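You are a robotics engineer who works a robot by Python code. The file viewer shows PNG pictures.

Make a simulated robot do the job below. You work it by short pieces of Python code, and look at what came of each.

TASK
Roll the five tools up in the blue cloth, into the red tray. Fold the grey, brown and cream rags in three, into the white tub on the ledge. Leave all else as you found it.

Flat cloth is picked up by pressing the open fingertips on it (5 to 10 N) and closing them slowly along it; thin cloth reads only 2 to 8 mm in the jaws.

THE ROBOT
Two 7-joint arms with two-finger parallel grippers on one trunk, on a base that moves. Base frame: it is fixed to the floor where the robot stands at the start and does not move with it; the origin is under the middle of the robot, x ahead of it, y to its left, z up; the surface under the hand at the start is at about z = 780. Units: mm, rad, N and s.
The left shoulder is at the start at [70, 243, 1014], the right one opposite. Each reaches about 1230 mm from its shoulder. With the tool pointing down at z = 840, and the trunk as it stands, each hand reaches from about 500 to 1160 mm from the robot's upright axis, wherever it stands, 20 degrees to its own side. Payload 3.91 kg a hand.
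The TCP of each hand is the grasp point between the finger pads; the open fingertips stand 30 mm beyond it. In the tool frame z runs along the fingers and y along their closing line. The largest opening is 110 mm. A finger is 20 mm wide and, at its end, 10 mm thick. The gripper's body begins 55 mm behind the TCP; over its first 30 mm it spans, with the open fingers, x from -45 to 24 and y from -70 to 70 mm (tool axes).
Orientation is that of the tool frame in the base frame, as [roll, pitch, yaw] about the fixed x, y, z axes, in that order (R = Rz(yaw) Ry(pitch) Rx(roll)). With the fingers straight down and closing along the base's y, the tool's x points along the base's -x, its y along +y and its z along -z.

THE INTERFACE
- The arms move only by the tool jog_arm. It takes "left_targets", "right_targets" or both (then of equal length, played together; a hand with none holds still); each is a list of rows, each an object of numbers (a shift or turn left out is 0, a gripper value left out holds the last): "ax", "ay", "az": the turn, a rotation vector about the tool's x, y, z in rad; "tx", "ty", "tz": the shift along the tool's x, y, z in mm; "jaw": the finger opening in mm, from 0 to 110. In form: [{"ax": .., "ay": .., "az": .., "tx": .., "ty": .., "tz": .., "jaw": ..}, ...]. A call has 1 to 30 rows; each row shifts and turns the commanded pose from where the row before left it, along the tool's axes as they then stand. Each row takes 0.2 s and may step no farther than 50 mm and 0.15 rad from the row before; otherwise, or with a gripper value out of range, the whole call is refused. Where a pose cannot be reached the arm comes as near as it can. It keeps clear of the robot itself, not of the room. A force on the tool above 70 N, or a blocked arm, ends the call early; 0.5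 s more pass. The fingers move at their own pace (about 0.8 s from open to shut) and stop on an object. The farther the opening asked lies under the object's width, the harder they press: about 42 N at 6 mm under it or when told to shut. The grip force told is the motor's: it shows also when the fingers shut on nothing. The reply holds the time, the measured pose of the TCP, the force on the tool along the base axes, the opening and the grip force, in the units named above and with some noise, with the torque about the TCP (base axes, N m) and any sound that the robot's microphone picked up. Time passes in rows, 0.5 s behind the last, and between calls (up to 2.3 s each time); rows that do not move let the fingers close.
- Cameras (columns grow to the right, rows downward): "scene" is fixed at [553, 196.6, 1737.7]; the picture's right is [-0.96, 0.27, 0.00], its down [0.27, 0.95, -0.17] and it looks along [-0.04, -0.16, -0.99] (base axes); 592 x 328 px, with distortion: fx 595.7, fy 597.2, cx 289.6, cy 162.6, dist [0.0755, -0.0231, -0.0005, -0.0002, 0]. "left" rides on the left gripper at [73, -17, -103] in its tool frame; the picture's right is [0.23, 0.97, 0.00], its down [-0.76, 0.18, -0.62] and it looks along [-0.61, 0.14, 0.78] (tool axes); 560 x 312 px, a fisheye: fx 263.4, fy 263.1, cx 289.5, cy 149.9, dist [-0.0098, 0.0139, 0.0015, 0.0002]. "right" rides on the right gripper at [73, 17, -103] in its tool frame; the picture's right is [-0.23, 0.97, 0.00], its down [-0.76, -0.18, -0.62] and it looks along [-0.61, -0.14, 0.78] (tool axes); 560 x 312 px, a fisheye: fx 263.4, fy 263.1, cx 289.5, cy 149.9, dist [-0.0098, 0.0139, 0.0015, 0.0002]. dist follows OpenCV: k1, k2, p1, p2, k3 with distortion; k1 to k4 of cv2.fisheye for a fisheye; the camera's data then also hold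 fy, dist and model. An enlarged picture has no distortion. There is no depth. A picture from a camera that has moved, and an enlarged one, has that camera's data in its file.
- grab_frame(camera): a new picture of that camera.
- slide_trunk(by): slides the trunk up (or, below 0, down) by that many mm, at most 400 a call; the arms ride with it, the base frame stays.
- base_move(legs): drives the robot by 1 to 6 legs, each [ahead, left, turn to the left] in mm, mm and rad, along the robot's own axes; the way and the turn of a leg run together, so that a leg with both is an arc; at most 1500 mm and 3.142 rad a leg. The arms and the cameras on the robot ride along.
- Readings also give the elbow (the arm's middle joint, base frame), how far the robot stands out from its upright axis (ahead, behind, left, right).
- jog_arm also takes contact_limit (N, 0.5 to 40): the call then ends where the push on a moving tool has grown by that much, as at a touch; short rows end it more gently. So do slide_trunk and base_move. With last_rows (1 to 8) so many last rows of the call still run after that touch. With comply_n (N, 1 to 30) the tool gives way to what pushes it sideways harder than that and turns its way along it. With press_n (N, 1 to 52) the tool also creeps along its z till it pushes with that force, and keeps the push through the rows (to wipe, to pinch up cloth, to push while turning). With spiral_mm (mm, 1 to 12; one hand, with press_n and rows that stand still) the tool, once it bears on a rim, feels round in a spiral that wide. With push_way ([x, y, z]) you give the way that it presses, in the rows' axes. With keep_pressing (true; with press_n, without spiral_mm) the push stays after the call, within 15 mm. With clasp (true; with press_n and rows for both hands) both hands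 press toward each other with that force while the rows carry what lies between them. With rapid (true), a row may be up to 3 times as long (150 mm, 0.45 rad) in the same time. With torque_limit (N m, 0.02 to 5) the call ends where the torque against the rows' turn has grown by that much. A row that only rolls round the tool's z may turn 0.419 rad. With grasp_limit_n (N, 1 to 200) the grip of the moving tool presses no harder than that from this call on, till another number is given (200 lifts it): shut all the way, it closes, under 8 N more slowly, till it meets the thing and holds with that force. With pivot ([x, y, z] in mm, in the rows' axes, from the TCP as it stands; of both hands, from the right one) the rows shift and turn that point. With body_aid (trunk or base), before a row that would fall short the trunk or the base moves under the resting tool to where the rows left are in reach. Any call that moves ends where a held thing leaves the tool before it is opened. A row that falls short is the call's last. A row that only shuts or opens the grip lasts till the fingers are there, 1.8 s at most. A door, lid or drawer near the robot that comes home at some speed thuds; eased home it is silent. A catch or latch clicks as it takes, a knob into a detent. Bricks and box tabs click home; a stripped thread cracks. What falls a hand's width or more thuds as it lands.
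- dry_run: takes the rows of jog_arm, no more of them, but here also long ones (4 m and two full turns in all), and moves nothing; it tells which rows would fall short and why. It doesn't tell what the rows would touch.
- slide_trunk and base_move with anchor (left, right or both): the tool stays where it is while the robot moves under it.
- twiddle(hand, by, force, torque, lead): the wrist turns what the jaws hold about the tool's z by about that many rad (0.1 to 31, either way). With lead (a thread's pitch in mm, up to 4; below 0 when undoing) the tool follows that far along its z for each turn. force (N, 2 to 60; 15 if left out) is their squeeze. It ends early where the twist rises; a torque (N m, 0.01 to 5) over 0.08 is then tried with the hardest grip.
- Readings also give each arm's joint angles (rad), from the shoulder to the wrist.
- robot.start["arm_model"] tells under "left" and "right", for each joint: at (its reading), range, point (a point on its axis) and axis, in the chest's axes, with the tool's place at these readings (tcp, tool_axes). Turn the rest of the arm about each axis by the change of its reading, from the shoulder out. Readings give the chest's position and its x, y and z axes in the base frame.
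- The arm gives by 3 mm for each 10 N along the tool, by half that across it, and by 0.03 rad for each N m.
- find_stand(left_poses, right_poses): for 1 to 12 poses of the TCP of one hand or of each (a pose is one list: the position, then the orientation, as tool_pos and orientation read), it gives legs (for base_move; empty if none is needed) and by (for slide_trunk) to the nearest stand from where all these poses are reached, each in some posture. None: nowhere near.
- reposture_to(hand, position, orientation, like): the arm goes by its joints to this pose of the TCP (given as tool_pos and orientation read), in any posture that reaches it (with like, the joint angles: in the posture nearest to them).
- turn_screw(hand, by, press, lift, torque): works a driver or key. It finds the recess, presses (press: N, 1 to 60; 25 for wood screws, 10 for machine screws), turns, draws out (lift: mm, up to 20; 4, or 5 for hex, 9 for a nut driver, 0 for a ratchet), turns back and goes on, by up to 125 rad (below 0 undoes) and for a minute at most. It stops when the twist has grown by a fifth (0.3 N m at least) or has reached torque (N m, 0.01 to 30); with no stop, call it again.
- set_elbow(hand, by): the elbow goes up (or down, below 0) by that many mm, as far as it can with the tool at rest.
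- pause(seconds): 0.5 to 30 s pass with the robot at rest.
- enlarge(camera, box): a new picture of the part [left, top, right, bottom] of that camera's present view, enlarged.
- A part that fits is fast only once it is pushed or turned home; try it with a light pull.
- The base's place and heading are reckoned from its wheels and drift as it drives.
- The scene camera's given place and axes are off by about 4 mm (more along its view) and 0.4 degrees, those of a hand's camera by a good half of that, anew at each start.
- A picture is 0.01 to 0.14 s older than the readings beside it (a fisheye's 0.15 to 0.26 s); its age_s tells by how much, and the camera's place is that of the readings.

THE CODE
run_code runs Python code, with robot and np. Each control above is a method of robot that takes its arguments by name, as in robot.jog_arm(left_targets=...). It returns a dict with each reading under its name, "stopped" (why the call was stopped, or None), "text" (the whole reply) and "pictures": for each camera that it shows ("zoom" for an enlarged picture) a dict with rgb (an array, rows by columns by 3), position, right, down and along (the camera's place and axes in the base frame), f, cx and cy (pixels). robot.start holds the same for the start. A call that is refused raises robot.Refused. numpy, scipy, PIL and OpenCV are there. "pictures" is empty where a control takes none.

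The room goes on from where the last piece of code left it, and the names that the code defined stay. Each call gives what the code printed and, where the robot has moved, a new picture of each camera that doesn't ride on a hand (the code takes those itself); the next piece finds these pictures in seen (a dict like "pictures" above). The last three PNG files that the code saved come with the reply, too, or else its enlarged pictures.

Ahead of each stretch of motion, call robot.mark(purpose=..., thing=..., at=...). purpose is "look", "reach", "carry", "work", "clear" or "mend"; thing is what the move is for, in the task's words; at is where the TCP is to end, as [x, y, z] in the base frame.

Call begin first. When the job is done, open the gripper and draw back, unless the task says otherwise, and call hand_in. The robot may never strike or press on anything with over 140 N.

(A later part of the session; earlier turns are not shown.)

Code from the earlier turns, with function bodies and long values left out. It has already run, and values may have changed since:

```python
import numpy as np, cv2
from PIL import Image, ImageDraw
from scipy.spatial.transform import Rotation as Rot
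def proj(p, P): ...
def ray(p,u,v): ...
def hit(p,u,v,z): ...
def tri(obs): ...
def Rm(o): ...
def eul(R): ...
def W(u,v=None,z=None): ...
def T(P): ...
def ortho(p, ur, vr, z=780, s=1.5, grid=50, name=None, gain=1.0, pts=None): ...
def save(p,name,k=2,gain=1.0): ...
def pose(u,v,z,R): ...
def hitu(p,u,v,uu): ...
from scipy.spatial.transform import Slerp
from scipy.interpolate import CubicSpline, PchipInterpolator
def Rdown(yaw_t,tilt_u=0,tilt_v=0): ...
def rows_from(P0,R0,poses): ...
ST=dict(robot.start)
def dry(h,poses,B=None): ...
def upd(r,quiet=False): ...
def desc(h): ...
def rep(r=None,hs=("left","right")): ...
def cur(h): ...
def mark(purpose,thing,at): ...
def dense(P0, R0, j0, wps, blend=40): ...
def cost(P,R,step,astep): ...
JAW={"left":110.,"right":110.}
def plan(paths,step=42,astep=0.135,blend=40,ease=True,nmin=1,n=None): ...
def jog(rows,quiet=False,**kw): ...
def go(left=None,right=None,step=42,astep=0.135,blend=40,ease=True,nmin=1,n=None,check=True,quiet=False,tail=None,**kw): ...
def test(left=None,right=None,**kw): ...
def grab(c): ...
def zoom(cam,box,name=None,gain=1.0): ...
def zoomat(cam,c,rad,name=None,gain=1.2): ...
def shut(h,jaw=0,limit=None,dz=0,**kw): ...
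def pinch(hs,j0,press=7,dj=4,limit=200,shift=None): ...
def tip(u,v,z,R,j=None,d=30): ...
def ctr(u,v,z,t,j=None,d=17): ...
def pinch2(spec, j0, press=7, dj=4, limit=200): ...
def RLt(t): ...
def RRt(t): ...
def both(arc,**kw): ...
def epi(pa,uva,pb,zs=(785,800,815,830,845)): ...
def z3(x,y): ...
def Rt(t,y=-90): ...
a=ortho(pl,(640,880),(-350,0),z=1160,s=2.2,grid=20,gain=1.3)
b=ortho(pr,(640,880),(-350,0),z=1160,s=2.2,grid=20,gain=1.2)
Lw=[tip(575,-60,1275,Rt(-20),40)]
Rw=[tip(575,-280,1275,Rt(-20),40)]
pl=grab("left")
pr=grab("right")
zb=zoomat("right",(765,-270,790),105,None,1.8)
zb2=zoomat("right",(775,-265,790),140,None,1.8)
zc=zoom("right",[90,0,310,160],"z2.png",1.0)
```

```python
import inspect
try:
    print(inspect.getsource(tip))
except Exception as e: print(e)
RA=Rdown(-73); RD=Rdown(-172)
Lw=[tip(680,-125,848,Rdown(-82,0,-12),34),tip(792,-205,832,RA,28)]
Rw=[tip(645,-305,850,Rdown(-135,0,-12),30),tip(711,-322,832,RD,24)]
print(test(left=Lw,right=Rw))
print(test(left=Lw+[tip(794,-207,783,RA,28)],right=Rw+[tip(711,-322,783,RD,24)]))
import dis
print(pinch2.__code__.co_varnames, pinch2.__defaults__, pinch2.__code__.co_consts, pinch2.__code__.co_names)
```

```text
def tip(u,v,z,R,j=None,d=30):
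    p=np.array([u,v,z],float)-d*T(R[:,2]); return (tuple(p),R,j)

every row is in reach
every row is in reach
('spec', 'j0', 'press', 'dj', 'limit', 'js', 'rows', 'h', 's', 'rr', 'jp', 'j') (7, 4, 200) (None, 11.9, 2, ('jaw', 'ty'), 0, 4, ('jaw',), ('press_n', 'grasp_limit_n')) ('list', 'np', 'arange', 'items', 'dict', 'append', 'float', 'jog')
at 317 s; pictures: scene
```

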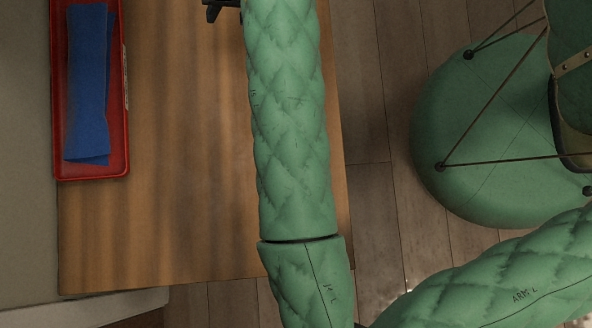

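```python
mark("reach","brown rag",(711,-322,813))
go(left=Lw,right=Rw,step=36)
pl=grab("left"); pr=grab("right")
save(pl,"l.png",2,2.0); save(pr,"r.png",2,2.0)
a=ortho(pl,(660,880),(-370,-150),z=782,s=3,grid=20,gain=2.2)
b=ortho(pr,(660,880),(-370,-150),z=782,s=3,grid=20,gain=2.2)
Image.fromarray(np.hstack([a,b])).save("o.png")
```

```text
t= 320.4 stopped: None ["left joints allow a turn about the tool's z of: [2.618, -3.316]", "right joints allow a turn about the tool's z of: [2.269, -3.491]"]
   L uvz=[791.9, -204.8, 861.6] z=[0.0, 0.0, -1.0] x=[-0.29, 0.96, 0.0] jaw=29.6 gf=0.0 F=[0.1, -0.4, -0.1] q=[1.52, 0.03, -1.38, 1.04, 1.43, -1.7, -0.26] elb=[488.0, 201.0, 998.0]
   R uvz=[711.2, -321.8, 861.6] z=[-0.0, 0.0, -1.0] x=[0.99, 0.14, 0.0] jaw=23.2 gf=0.0 F=[-0.4, 0.6, -0.2] q=[1.72, 0.84, -1.7, 1.64, -1.48, 1.55, 0.64] elb=[316.0, -641.0, 1069.0]
at 320 s; pictures: scene, l.png, r.png, o.png
```

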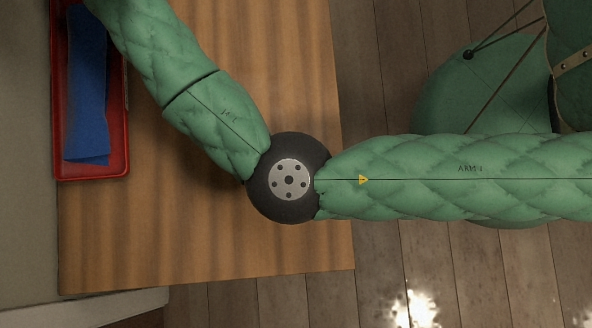

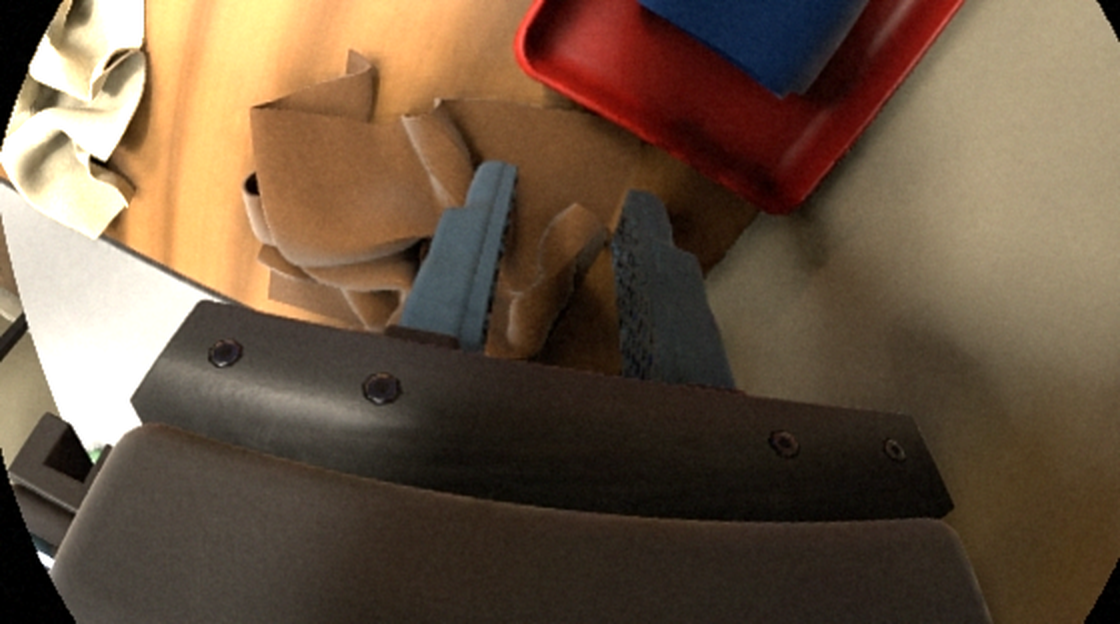

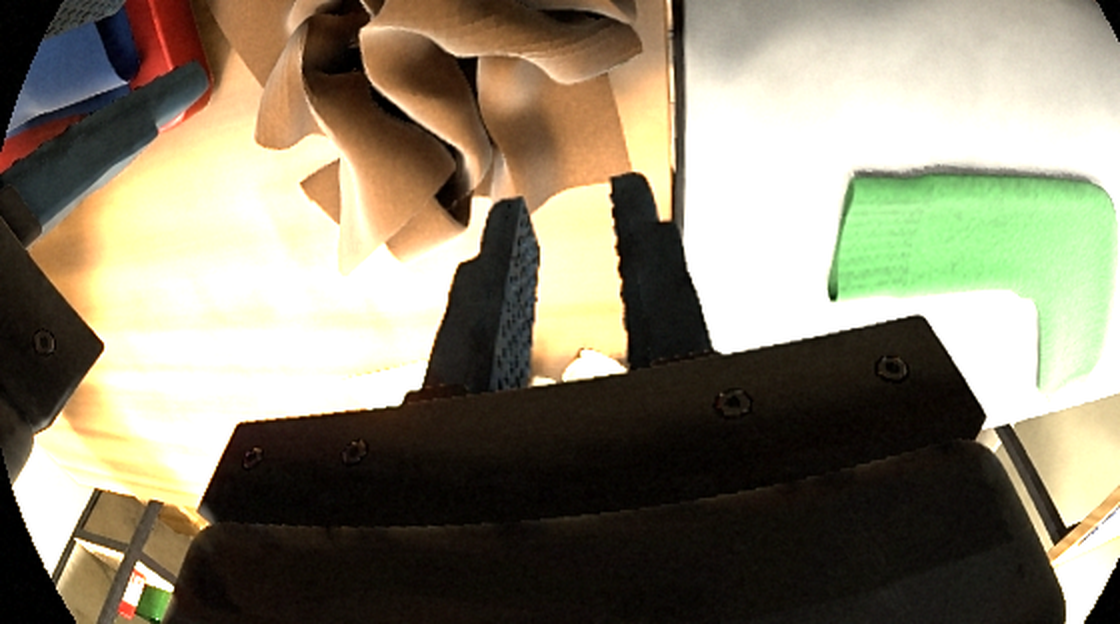

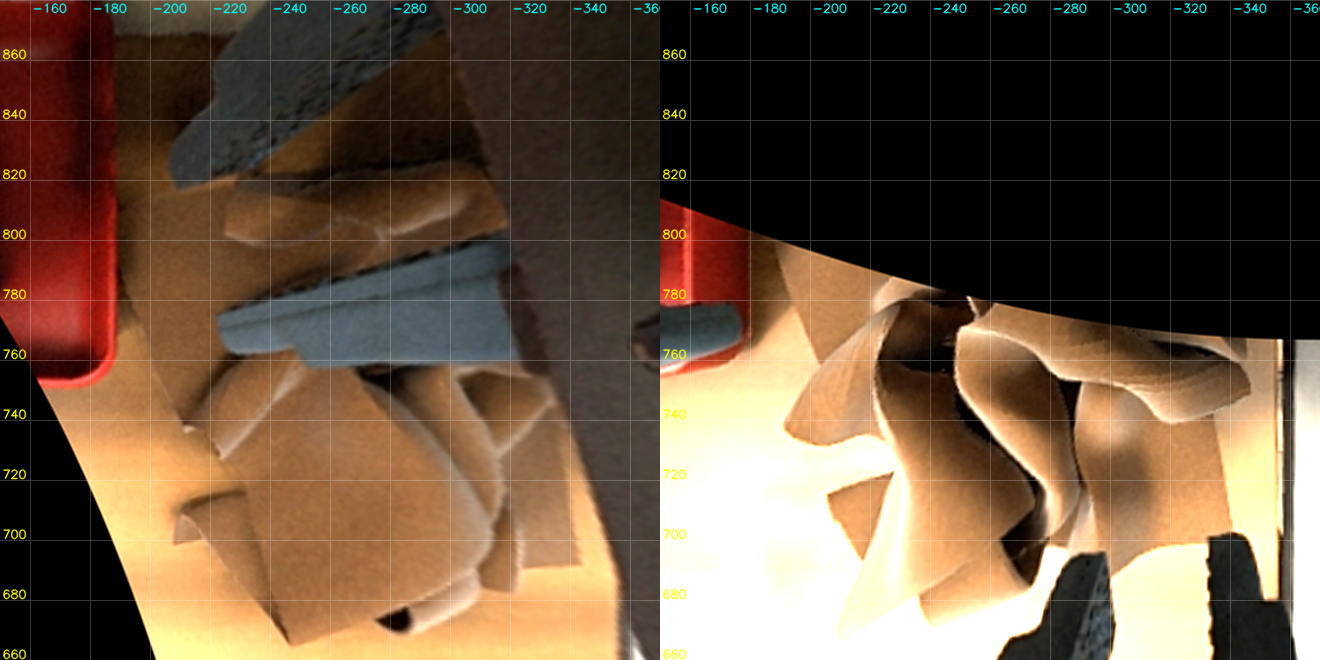

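```python
za=zoomat("left",(785,-220,785),70,None); save(za,"z1.png",1.6,2.6)
zd=zoomat("right",(725,-305,785),55,None); save(zd,"z2.png",1.6,1.1)
a=ortho(za,(720,850),(-270,-160),z=782,s=5,grid=10,gain=2.6)
b=ortho(zd,(660,790),(-365,-255),z=782,s=5,grid=10,gain=1.1)
Image.fromarray(np.hstack([a,b])).save("o.png")
```

```text
at 320 s; pictures: z1.png, z2.png, o.png
```

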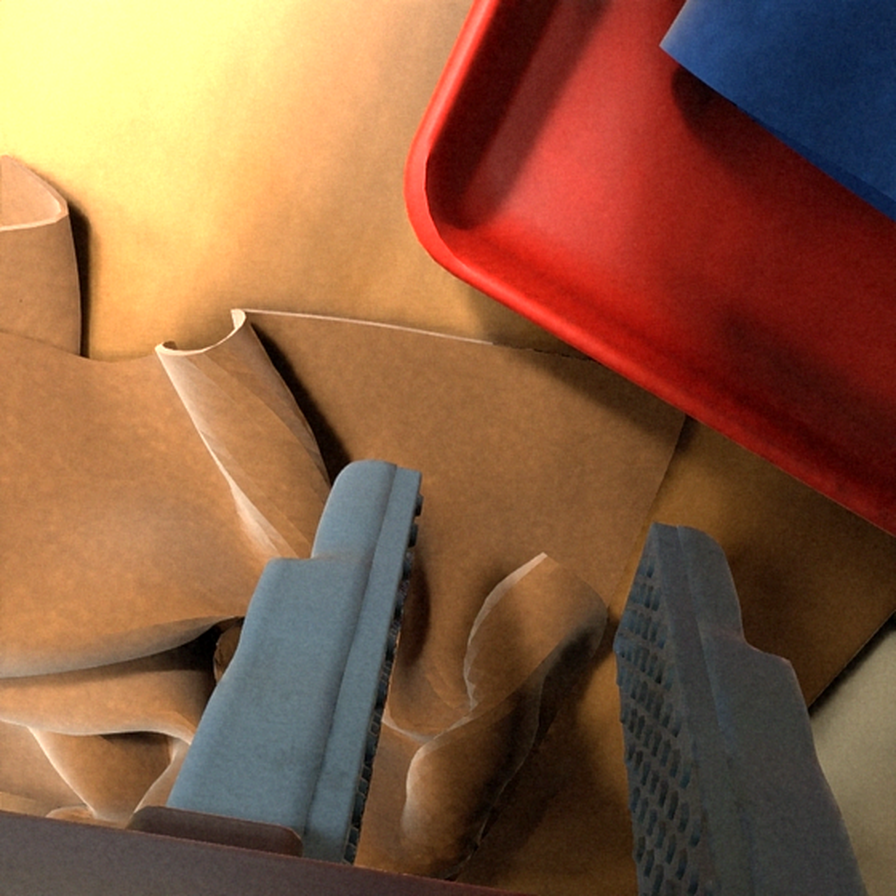

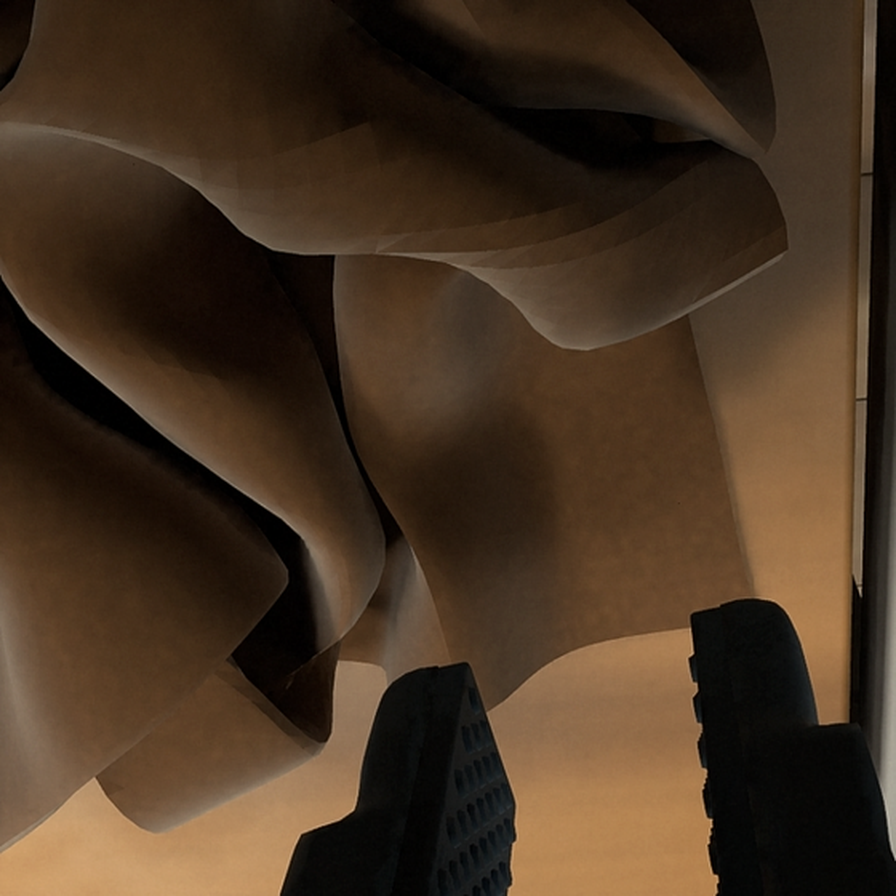

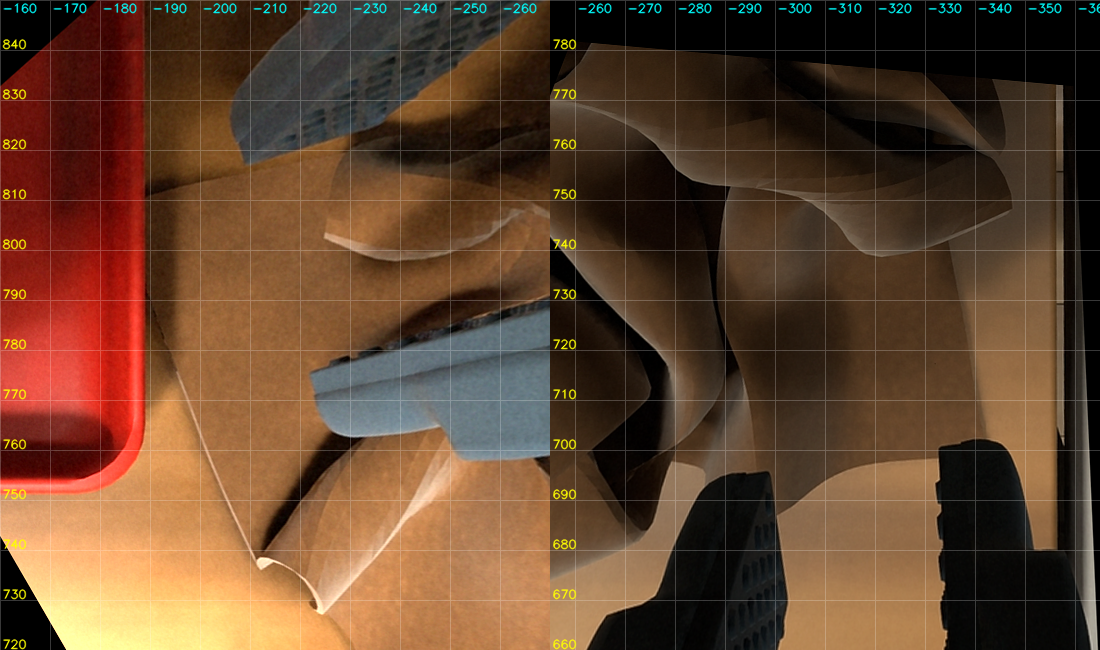

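```python
mark("reach","brown rag",(714,-321,811))
go(left=[tip(794,-207.5,784,RA,26)],right=[tip(714,-321,784,RD,26)],step=18)
if not ST["stopped"]:
    pinch2({"left":0,"right":0},j0=26,dj=4)
za=zoomat("left",(785,-220,785),70,None); save(za,"z1.png",1.2,2.6)
zd=zoomat("right",(725,-305,785),55,None); save(zd,"z2.png",1.2,1.5)
```

```text
t= 321.9 stopped: None ["left joints allow a turn about the tool's z of: [2.618, -3.316]", "right joints allow a turn about the tool's z of: [2.269, -3.491]"]
   L uvz=[794.3, -208.8, 814.1] z=[0.0, 0.0, -1.0] x=[-0.29, 0.96, 0.0] jaw=26.8 gf=0.1 F=[0.1, -0.3, -0.1] q=[1.49, 0.02, -1.41, 1.03, 1.41, -1.65, -0.26] elb=[487.0, 197.0, 976.0]
   R uvz=[714.6, -321.0, 813.5] z=[-0.0, 0.0, -1.0] x=[0.99, 0.14, -0.0] jaw=26.4 gf=0.1 F=[-0.4, 0.5, 0.0] q=[1.68, 0.84, -1.73, 1.64, -1.51, 1.49, 0.63] elb=[321.0, -639.0, 1051.0]
t= 324.2 stopped: None ["left joints allow a turn about the tool's z of: [2.618, -3.316]", "right joints allow a turn about the tool's z of: [2.269, -3.491]"]
   L uvz=[794.3, -208.4, 811.7] z=[0.0, 0.0, -1.0] x=[-0.29, 0.96, 0.0] jaw=2.2 gf=42.2 F=[-0.7, -0.2, 6.0] q=[1.48, 0.02, -1.41, 1.02, 1.41, -1.65, -0.27] elb=[487.0, 195.0, 974.0]
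   R uvz=[714.6, -320.2, 812.6] z=[0.0, 0.0, -1.0] x=[0.99, 0.14, 0.0] jaw=2.2 gf=41.9 F=[-0.6, 1.2, 5.7] q=[1.68, 0.84, -1.73, 1.63, -1.52, 1.48, 0.63] elb=[321.0, -638.0, 1050.0]
at 324 s; pictures: scene, z1.png, z2.png
```

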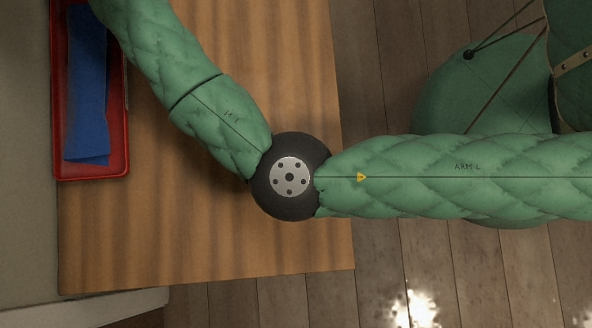

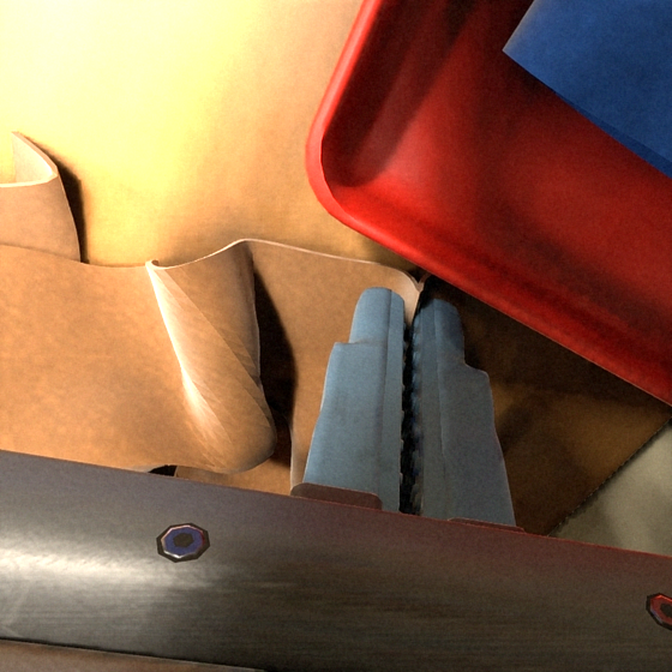

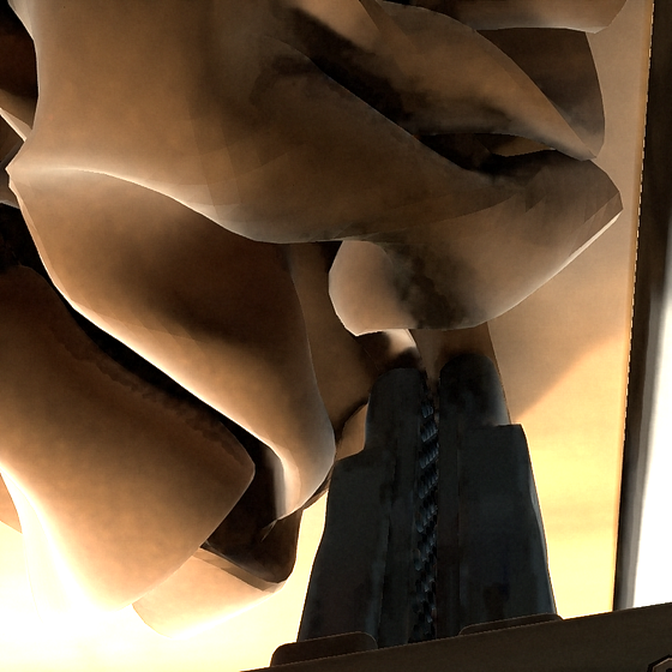

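```python
def ledge_clear(paths,**kw):
    out={}
    for h,w in paths.items():
        P,R,J=dense(*cur(h),JAW[h],w,kw.get("blend",40)); M=R.as_matrix(); best=(1e9,None)
        cy=-17 if h=="left" else 17
        pts=[((0,0,-190),42),((0,0,-140),45),((73,cy,-115),25)]+[((x,y,z),0) for x in(-45,24) for y in(-60,60) for z in(-55,-85)]+[((0,0,30),10)]
        for i in range(0,len(P),6):
            for q,r in pts:
                X=T(P[i]+M[i]@np.array(q,float))
                for lo,hi in(((645,-900,1133),(900,5,1151)),((655,-75,1118),(900,-40,1133)),((867,-900,0),(2000,900,2000))):
                    d=np.linalg.norm(np.maximum(np.maximum(np.array(lo)-X,X-np.array(hi)),0))-r
                    if d<best[0]: best=(round(d,1),X.round().tolist(),q)
        out[h]=best
    return out
Lw=[tip(775,-198,838,Rdown(-76,0,-10)),tip(735,-165,880,Rdown(-82,0,-32)),tip(690,-105,960,Rt(-40)),tip(610,20,1050,Rt(-35)),tip(470,235,1055,Rt(-18))]
Rw=[tip(712,-328,838,Rdown(-162,0,-10)),tip(700,-322,880,Rdown(-135,0,-32)),tip(680,-280,960,Rdown(-103,0,-40)),tip(610,-162,1050,Rt(-35)),tip(470,50,1055,Rt(-18))]
print(ledge_clear({"left":Lw,"right":Rw}))
# keep both hands in step: plan waypoint by waypoint
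def sync(paths,ns,blend=30):
    rows={}
    for h,w in paths.items():
        P0,R0=cur(h); Ps=[T(P0)]+[np.array(x[0]) for x in w]; Rs=[R0]+[x[1] for x in w]
        Js=[JAW[h]]
        for x in w: Js.append(x[2] if len(x)>2 and x[2] is not None else Js[-1])
        t=np.concatenate([[0],np.cumsum(ns)]); tt=np.arange(1,t[-1]+1)
        P=PchipInterpolator(t,np.array(Ps))(tt); R=Slerp(t,Rot.from_matrix(np.array(Rs)))(tt).as_matrix(); J=np.interp(tt,t,Js)
        rows[h]=rows_from(P0,R0,[(W(P[i]),R[i],float(J[i]) if np.ptp(Js)>0 else None) for i in range(len(tt))])
    return rows
def chk(rows):
    for h in rows:
        print(h,len(rows[h]),"max step",round(max(np.linalg.norm([r["tx"],r["ty"],r["tz"]]) for r in rows[h]),1),"max turn",round(max(np.linalg.norm([r["ax"],r["ay"],r["az"]]) for r in rows[h]),3))
    t=robot.dry_run(**{h+"_targets":rows[h][:30] for h in rows})["text"]; print(t); return "fall short" not in t
rows=sync({"left":Lw,"right":Rw},[4,5,5,6,8])
chk(rows)
```

```text
{'left': (np.float64(2.2), [865.0, -234.0, 867.0], (-45, 60, -55)), 'right': (np.float64(15.4), [631.0, -181.0, 1126.0], (24, 60, -55))}
left 28 max step 35.0 max turn 0.08
right 28 max step 35.5 max turn 0.121
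every row is in reach
at 324 s; pictures: scene
```

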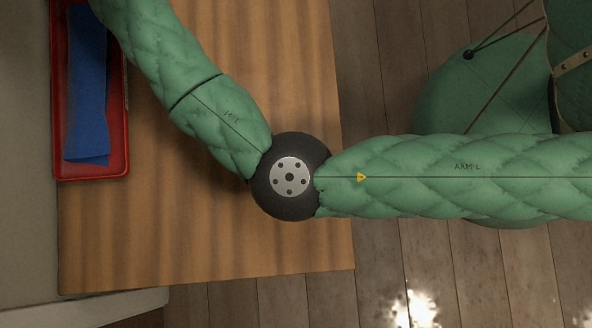

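```python
Lw[3]=tip(595,20,1050,Rt(-35)); Rw[3]=tip(595,-162,1050,Rt(-35))
rows=sync({"left":Lw,"right":Rw},[4,5,5,6,8])
mark("carry","brown rag",(461,235,1083))
jog(rows)
pl=grab("left"); pr=grab("right")
save(pl,"l.png",2,1.3); save(pr,"r.png",2,1.3)
zoom("left",[0,0,200,312],"z1.png",1.3)
```

```text
t= 330.4 stopped: None ["left joints allow a turn about the tool's z of: [2.618, -3.316]", "right joints allow a turn about the tool's z of: [3.665, -2.967]"]
   L uvz=[461.8, 235.7, 1080.8] z=[0.31, 0.0, -0.95] x=[0.0, 1.0, 0.0] jaw=2.2 gf=41.8 F=[0.2, -0.4, -0.3] q=[1.8, 1.05, -1.24, 2.26, 1.69, -1.8, -0.35] elb=[242.0, 678.0, 1093.0]
   R uvz=[462.3, 49.8, 1080.3] z=[0.31, 0.0, -0.95] x=[0.0, 1.0, 0.0] jaw=2.2 gf=42.3 F=[-0.3, 0.5, -0.6] q=[2.07, 0.43, -1.56, 2.06, -1.39, 1.57, 0.05] elb=[382.0, -453.0, 1257.0]
at 332 s; pictures: scene, l.png, r.png, z1.png
```

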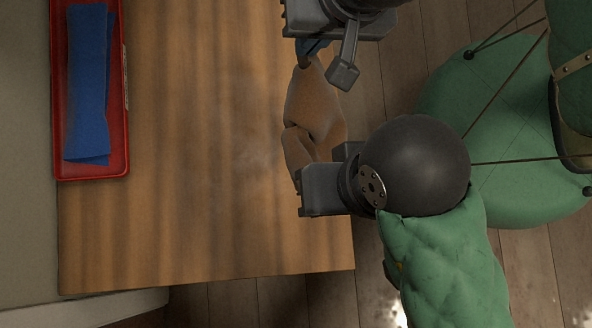

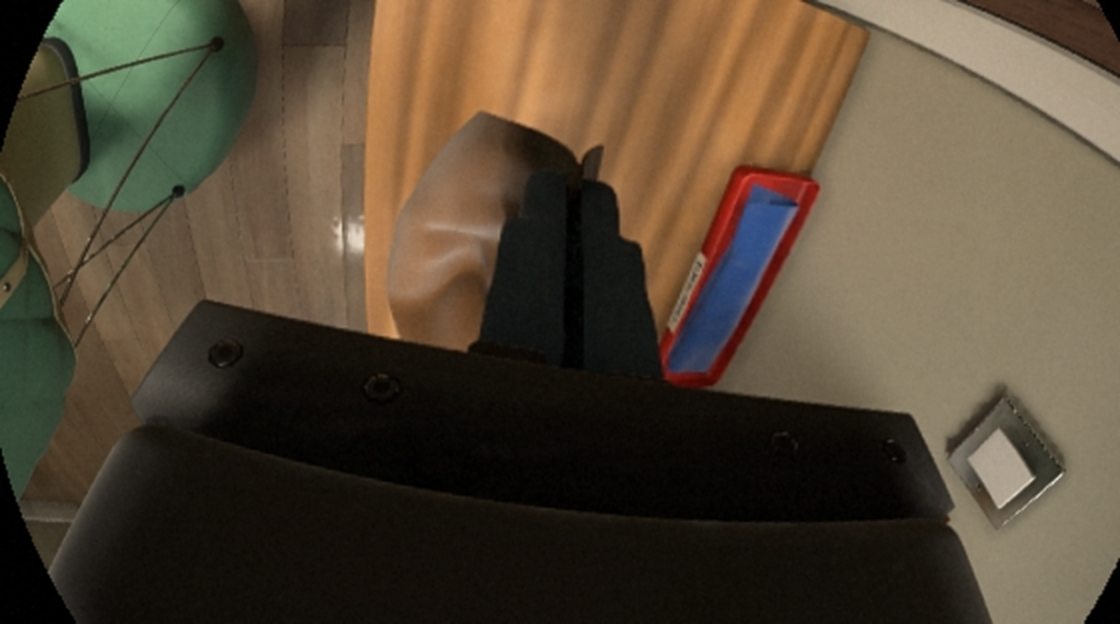

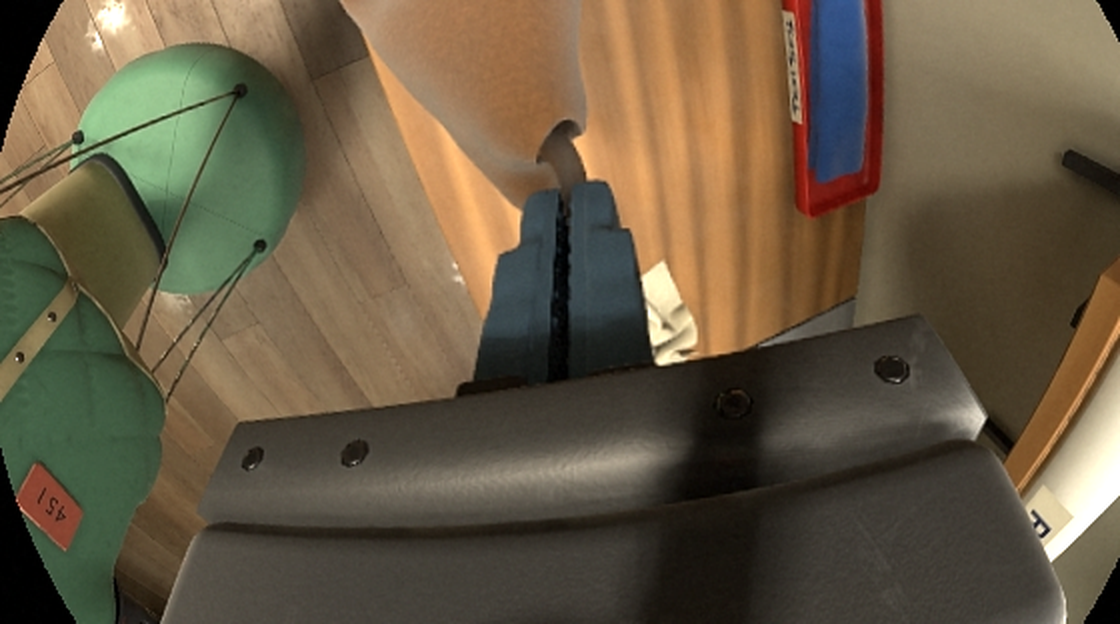

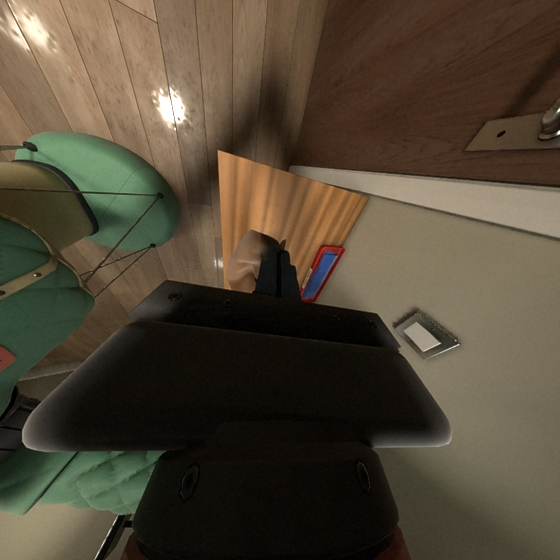

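```python
zoom("scene",[255,35,385,210],"z1.png",1.4)
zoom("right",[150,0,330,130],"z2.png",1.3)
zoom("left",[170,30,330,190],"z3.png",1.6)
```

```text
at 332 s; pictures: z1.png, z2.png, z3.png
```

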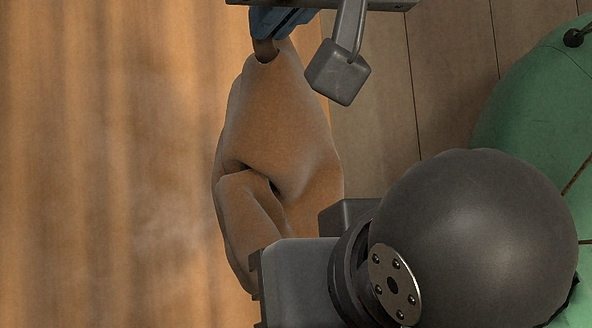

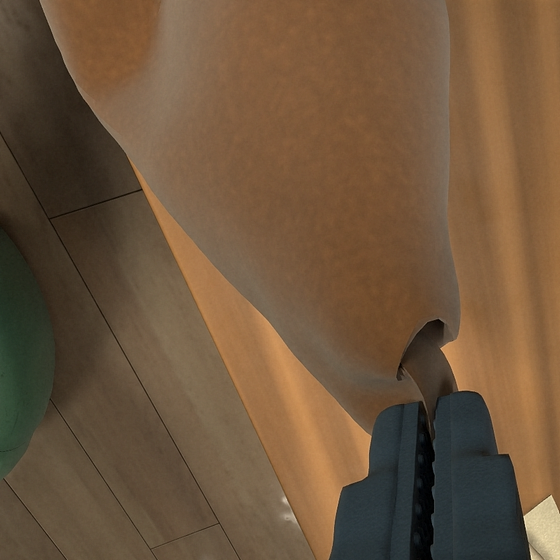

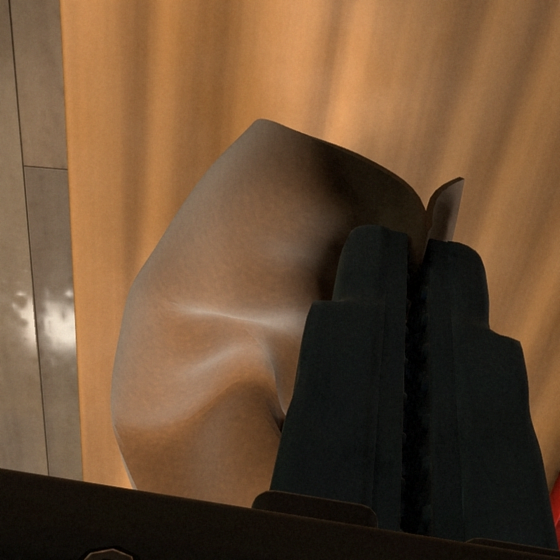

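```python
mark("work","brown rag",(461,285,1081))
go(left=[tip(470,285,1052,Rt(-18))],right=[tip(470,0,1052,Rt(-18))],step=6,ease=False,contact_limit=1.5)
zoom("scene",[235,10,405,230],"z1.png",1.4)
pl=grab("left"); pr=grab("right")
save(pl,"l.png",1.5,1.3); save(pr,"r.png",1.5,1.3)
```

```text
t= 335.5 stopped: stopped in row 9 (right hand): the force on the tool changed by as much as was asked; the commanded pose now lies on the row's line, as far along as the tool got ["left joints allow a turn about the tool's z of: [2.443, -3.491]", "right joints allow a turn about the tool's z of: [3.665, -2.967]", "stopped in row 9 (right hand): the force on the tool changed by as much as was asked; the commanded pose now lies on the row's line, as far along as the tool got"]
   L uvz=[460.4, 284.9, 1080.4] z=[0.31, -0.0, -0.95] x=[0.0, 1.0, 0.0] jaw=2.2 gf=41.8 F=[0.2, -1.3, -0.3] q=[1.78, 1.15, -1.21, 2.26, 1.69, -1.8, -0.44] elb=[201.0, 705.0, 1079.0]
   R uvz=[459.9, 0.8, 1080.1] z=[0.31, -0.01, -0.95] x=[0.0, 1.0, -0.01] jaw=2.2 gf=41.8 F=[-0.5, 1.6, 0.1] q=[2.06, 0.52, -1.55, 2.12, -1.39, 1.59, 0.01] elb=[365.0, -500.0, 1245.0]
at 336 s; pictures: scene, z1.png, l.png, r.png
```

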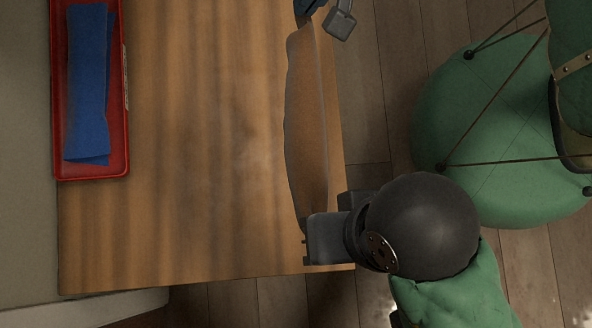

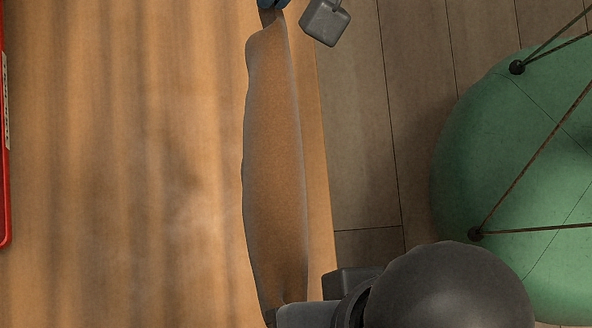

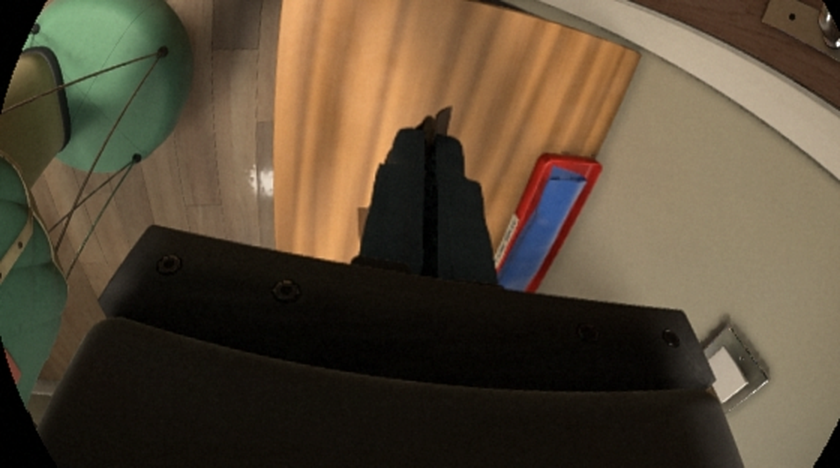

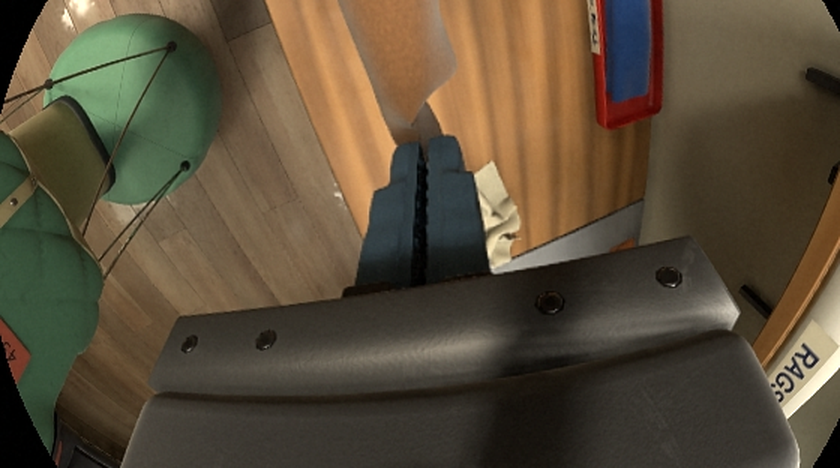

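```python
zs=zoom("scene",[265,20,355,130],"z1.png",1.4); save(zs,"z1.png",2,1.4)
zs2=zoom("scene",[265,130,355,240],None,1.4); save(zs2,"z2.png",2,1.4)
zr=zoom("right",[0,0,200,312],None); save(zr,"z3.png",2,1.3)
```

```text
at 336 s; pictures: z1.png, z2.png, z3.png
```

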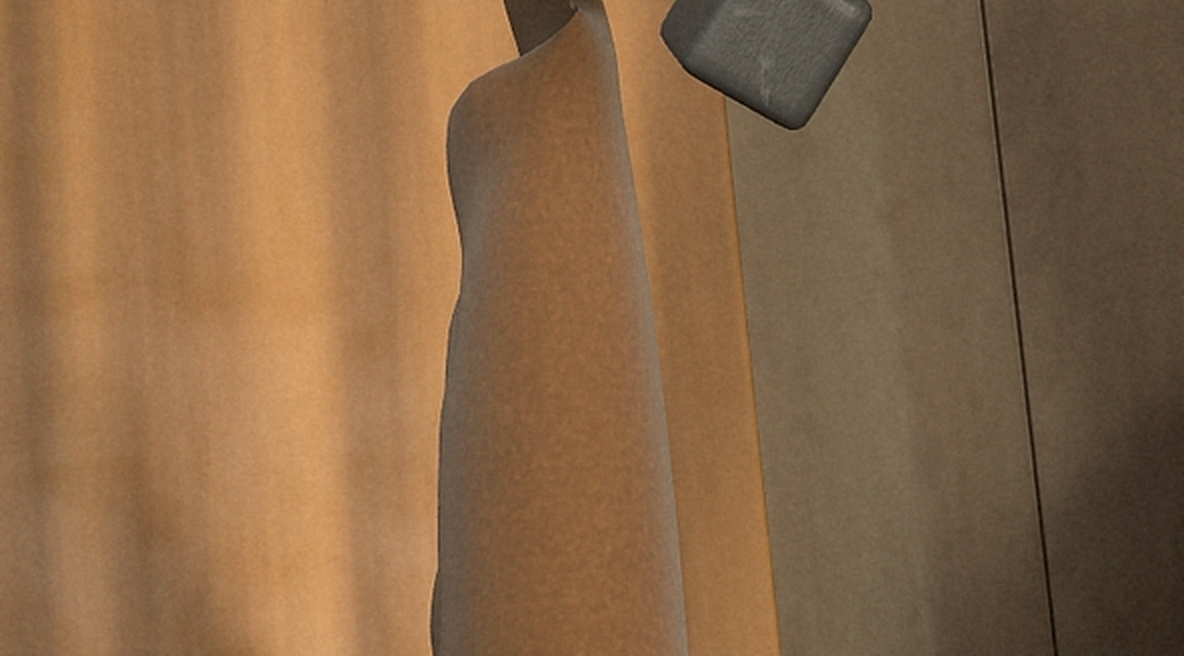

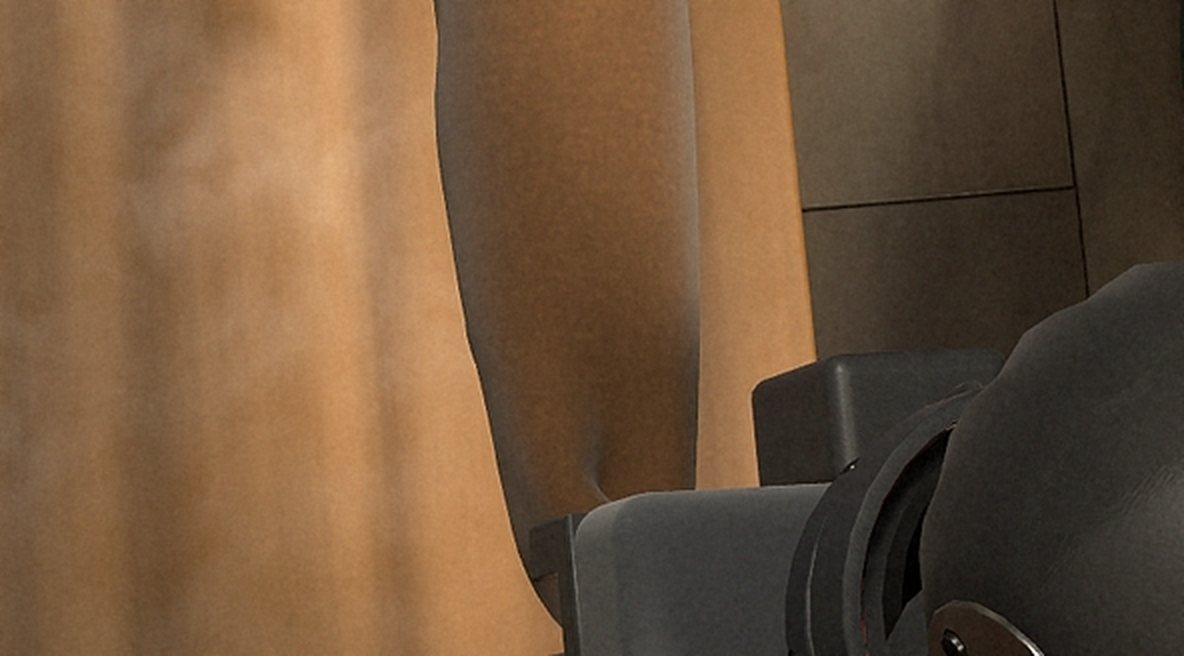

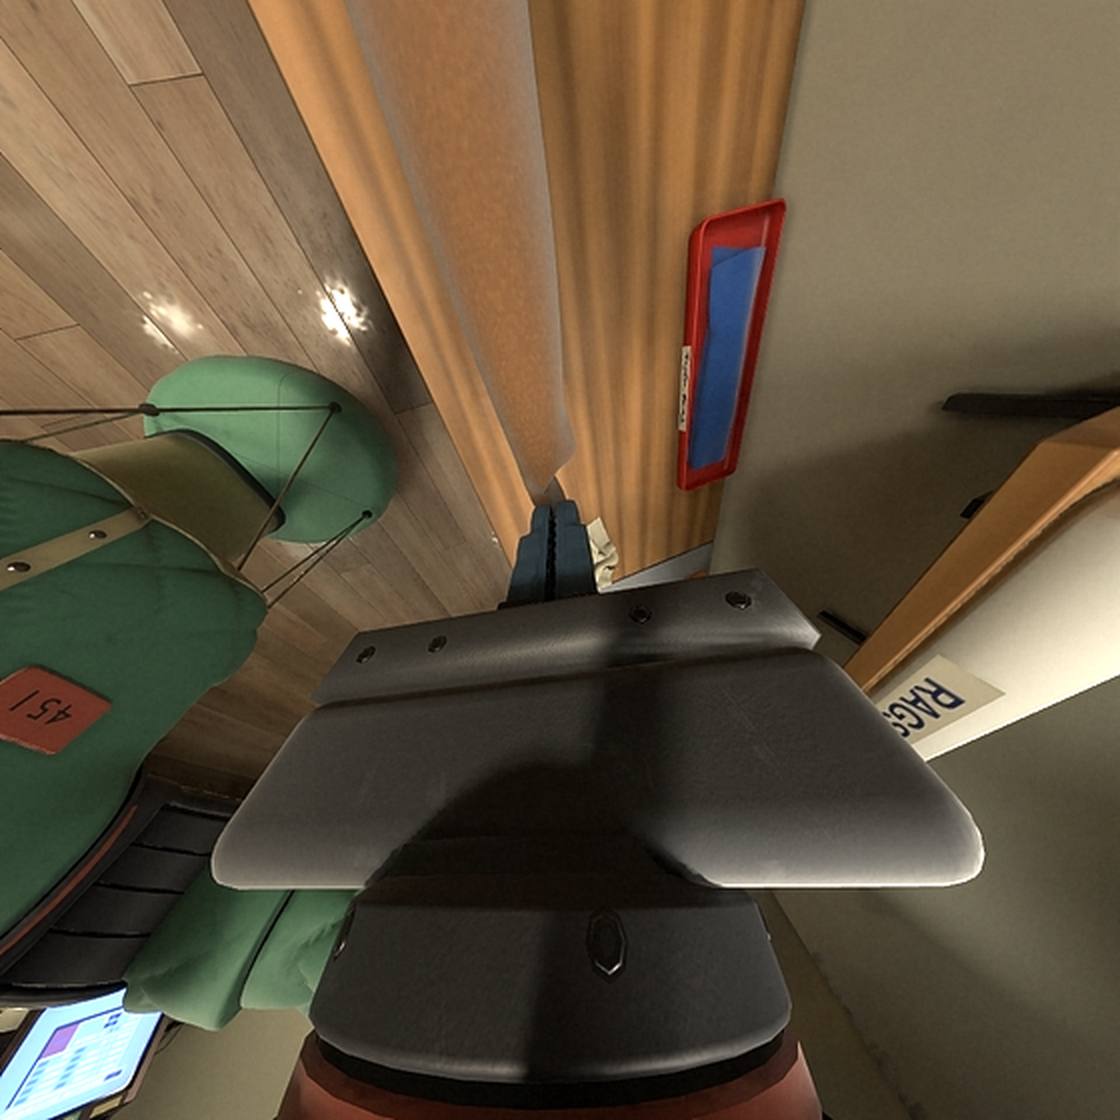

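```python
prof=[(560,1020,-22),(635,968,-26),(615,928,-24),(555,858,-16),(500,806,-8),(478,792,-4)]
Lw=[tip(u,281,z,Rt(t)) for u,z,t in prof]; Rw=[tip(u,2,z,Rt(t)) for u,z,t in prof]
print(ledge_clear({"left":Lw,"right":Rw},blend=10))
rows=sync({"left":Lw,"right":Rw},[4,4,3,4,4,2])
if chk(rows):
    mark("carry","brown rag",(478,2,822))
    jog(rows)
    ps=grab("scene")
    zs=zoom("scene",[150,0,370,270],"z1.png",1.3)
    ortho(zs,(420,740),(-40,330),z=783,s=2.6,grid=20,name="o.png",gain=1.3)
```

```text
{'left': (np.float64(218.1), [649.0, 305.0, 1065.0], (24, 60, -55)), 'right': (np.float64(27.3), [633.0, -43.0, 1101.0], (-45, 60, -85))}
left 21 max step 27.4 max turn 0.035
right 21 max step 27.4 max turn 0.035
every row is in reach
t= 340.5 stopped: None ["left joints allow a turn about the tool's z of: [2.443, -3.491]", "right joints allow a turn about the tool's z of: [2.967, -2.967]"]
   L uvz=[475.1, 280.1, 822.2] z=[0.06, -0.0, -1.0] x=[-0.01, 1.0, -0.0] jaw=2.2 gf=42.1 F=[0.1, -0.9, -0.1] q=[1.44, 1.17, -1.41, 2.26, 1.49, -1.6, -0.46] elb=[200.0, 708.0, 987.0]
   R uvz=[475.0, 2.3, 822.2] z=[0.07, 0.01, -1.0] x=[0.0, 1.0, 0.01] jaw=2.2 gf=42.4 F=[-0.3, 1.0, 0.2] q=[1.74, 0.51, -1.75, 2.12, -1.57, 1.41, 0.02] elb=[419.0, -495.0, 1092.0]
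at 341 s; pictures: scene, z1.png, o.png
```

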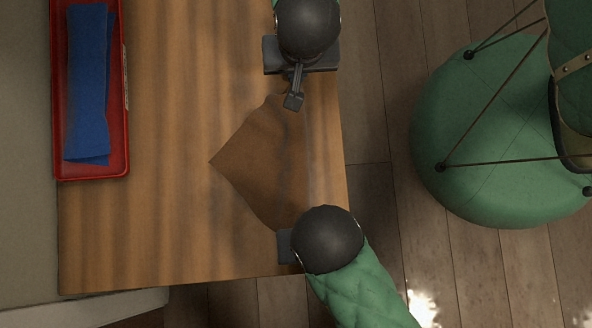

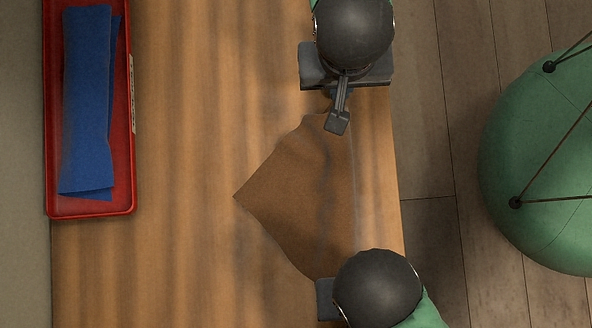

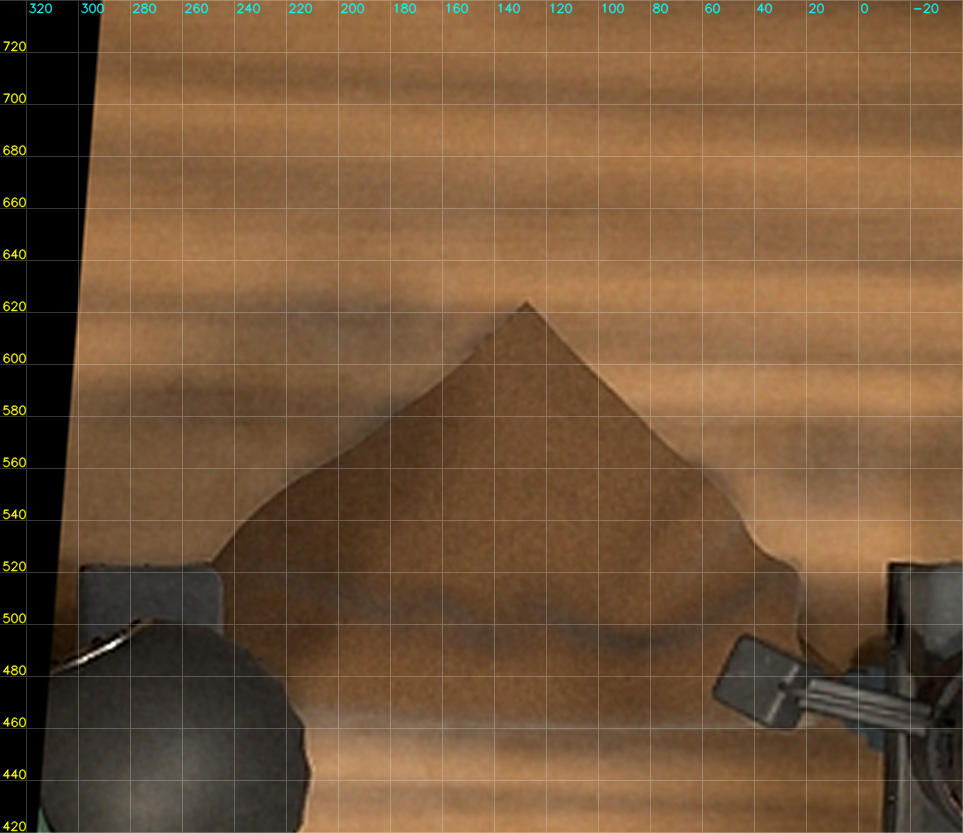

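```python
zs=zoom("scene",[200,85,320,245],None); save(zs,"z1.png",2,1.6)
zl=zoom("left",[0,0,200,312],None); 
pl=grab("left"); pr=grab("right")
save(pl,"l.png",2,1.5); save(pr,"r.png",2,1.5)
```

```text
at 341 s; pictures: z1.png, l.png, r.png
```

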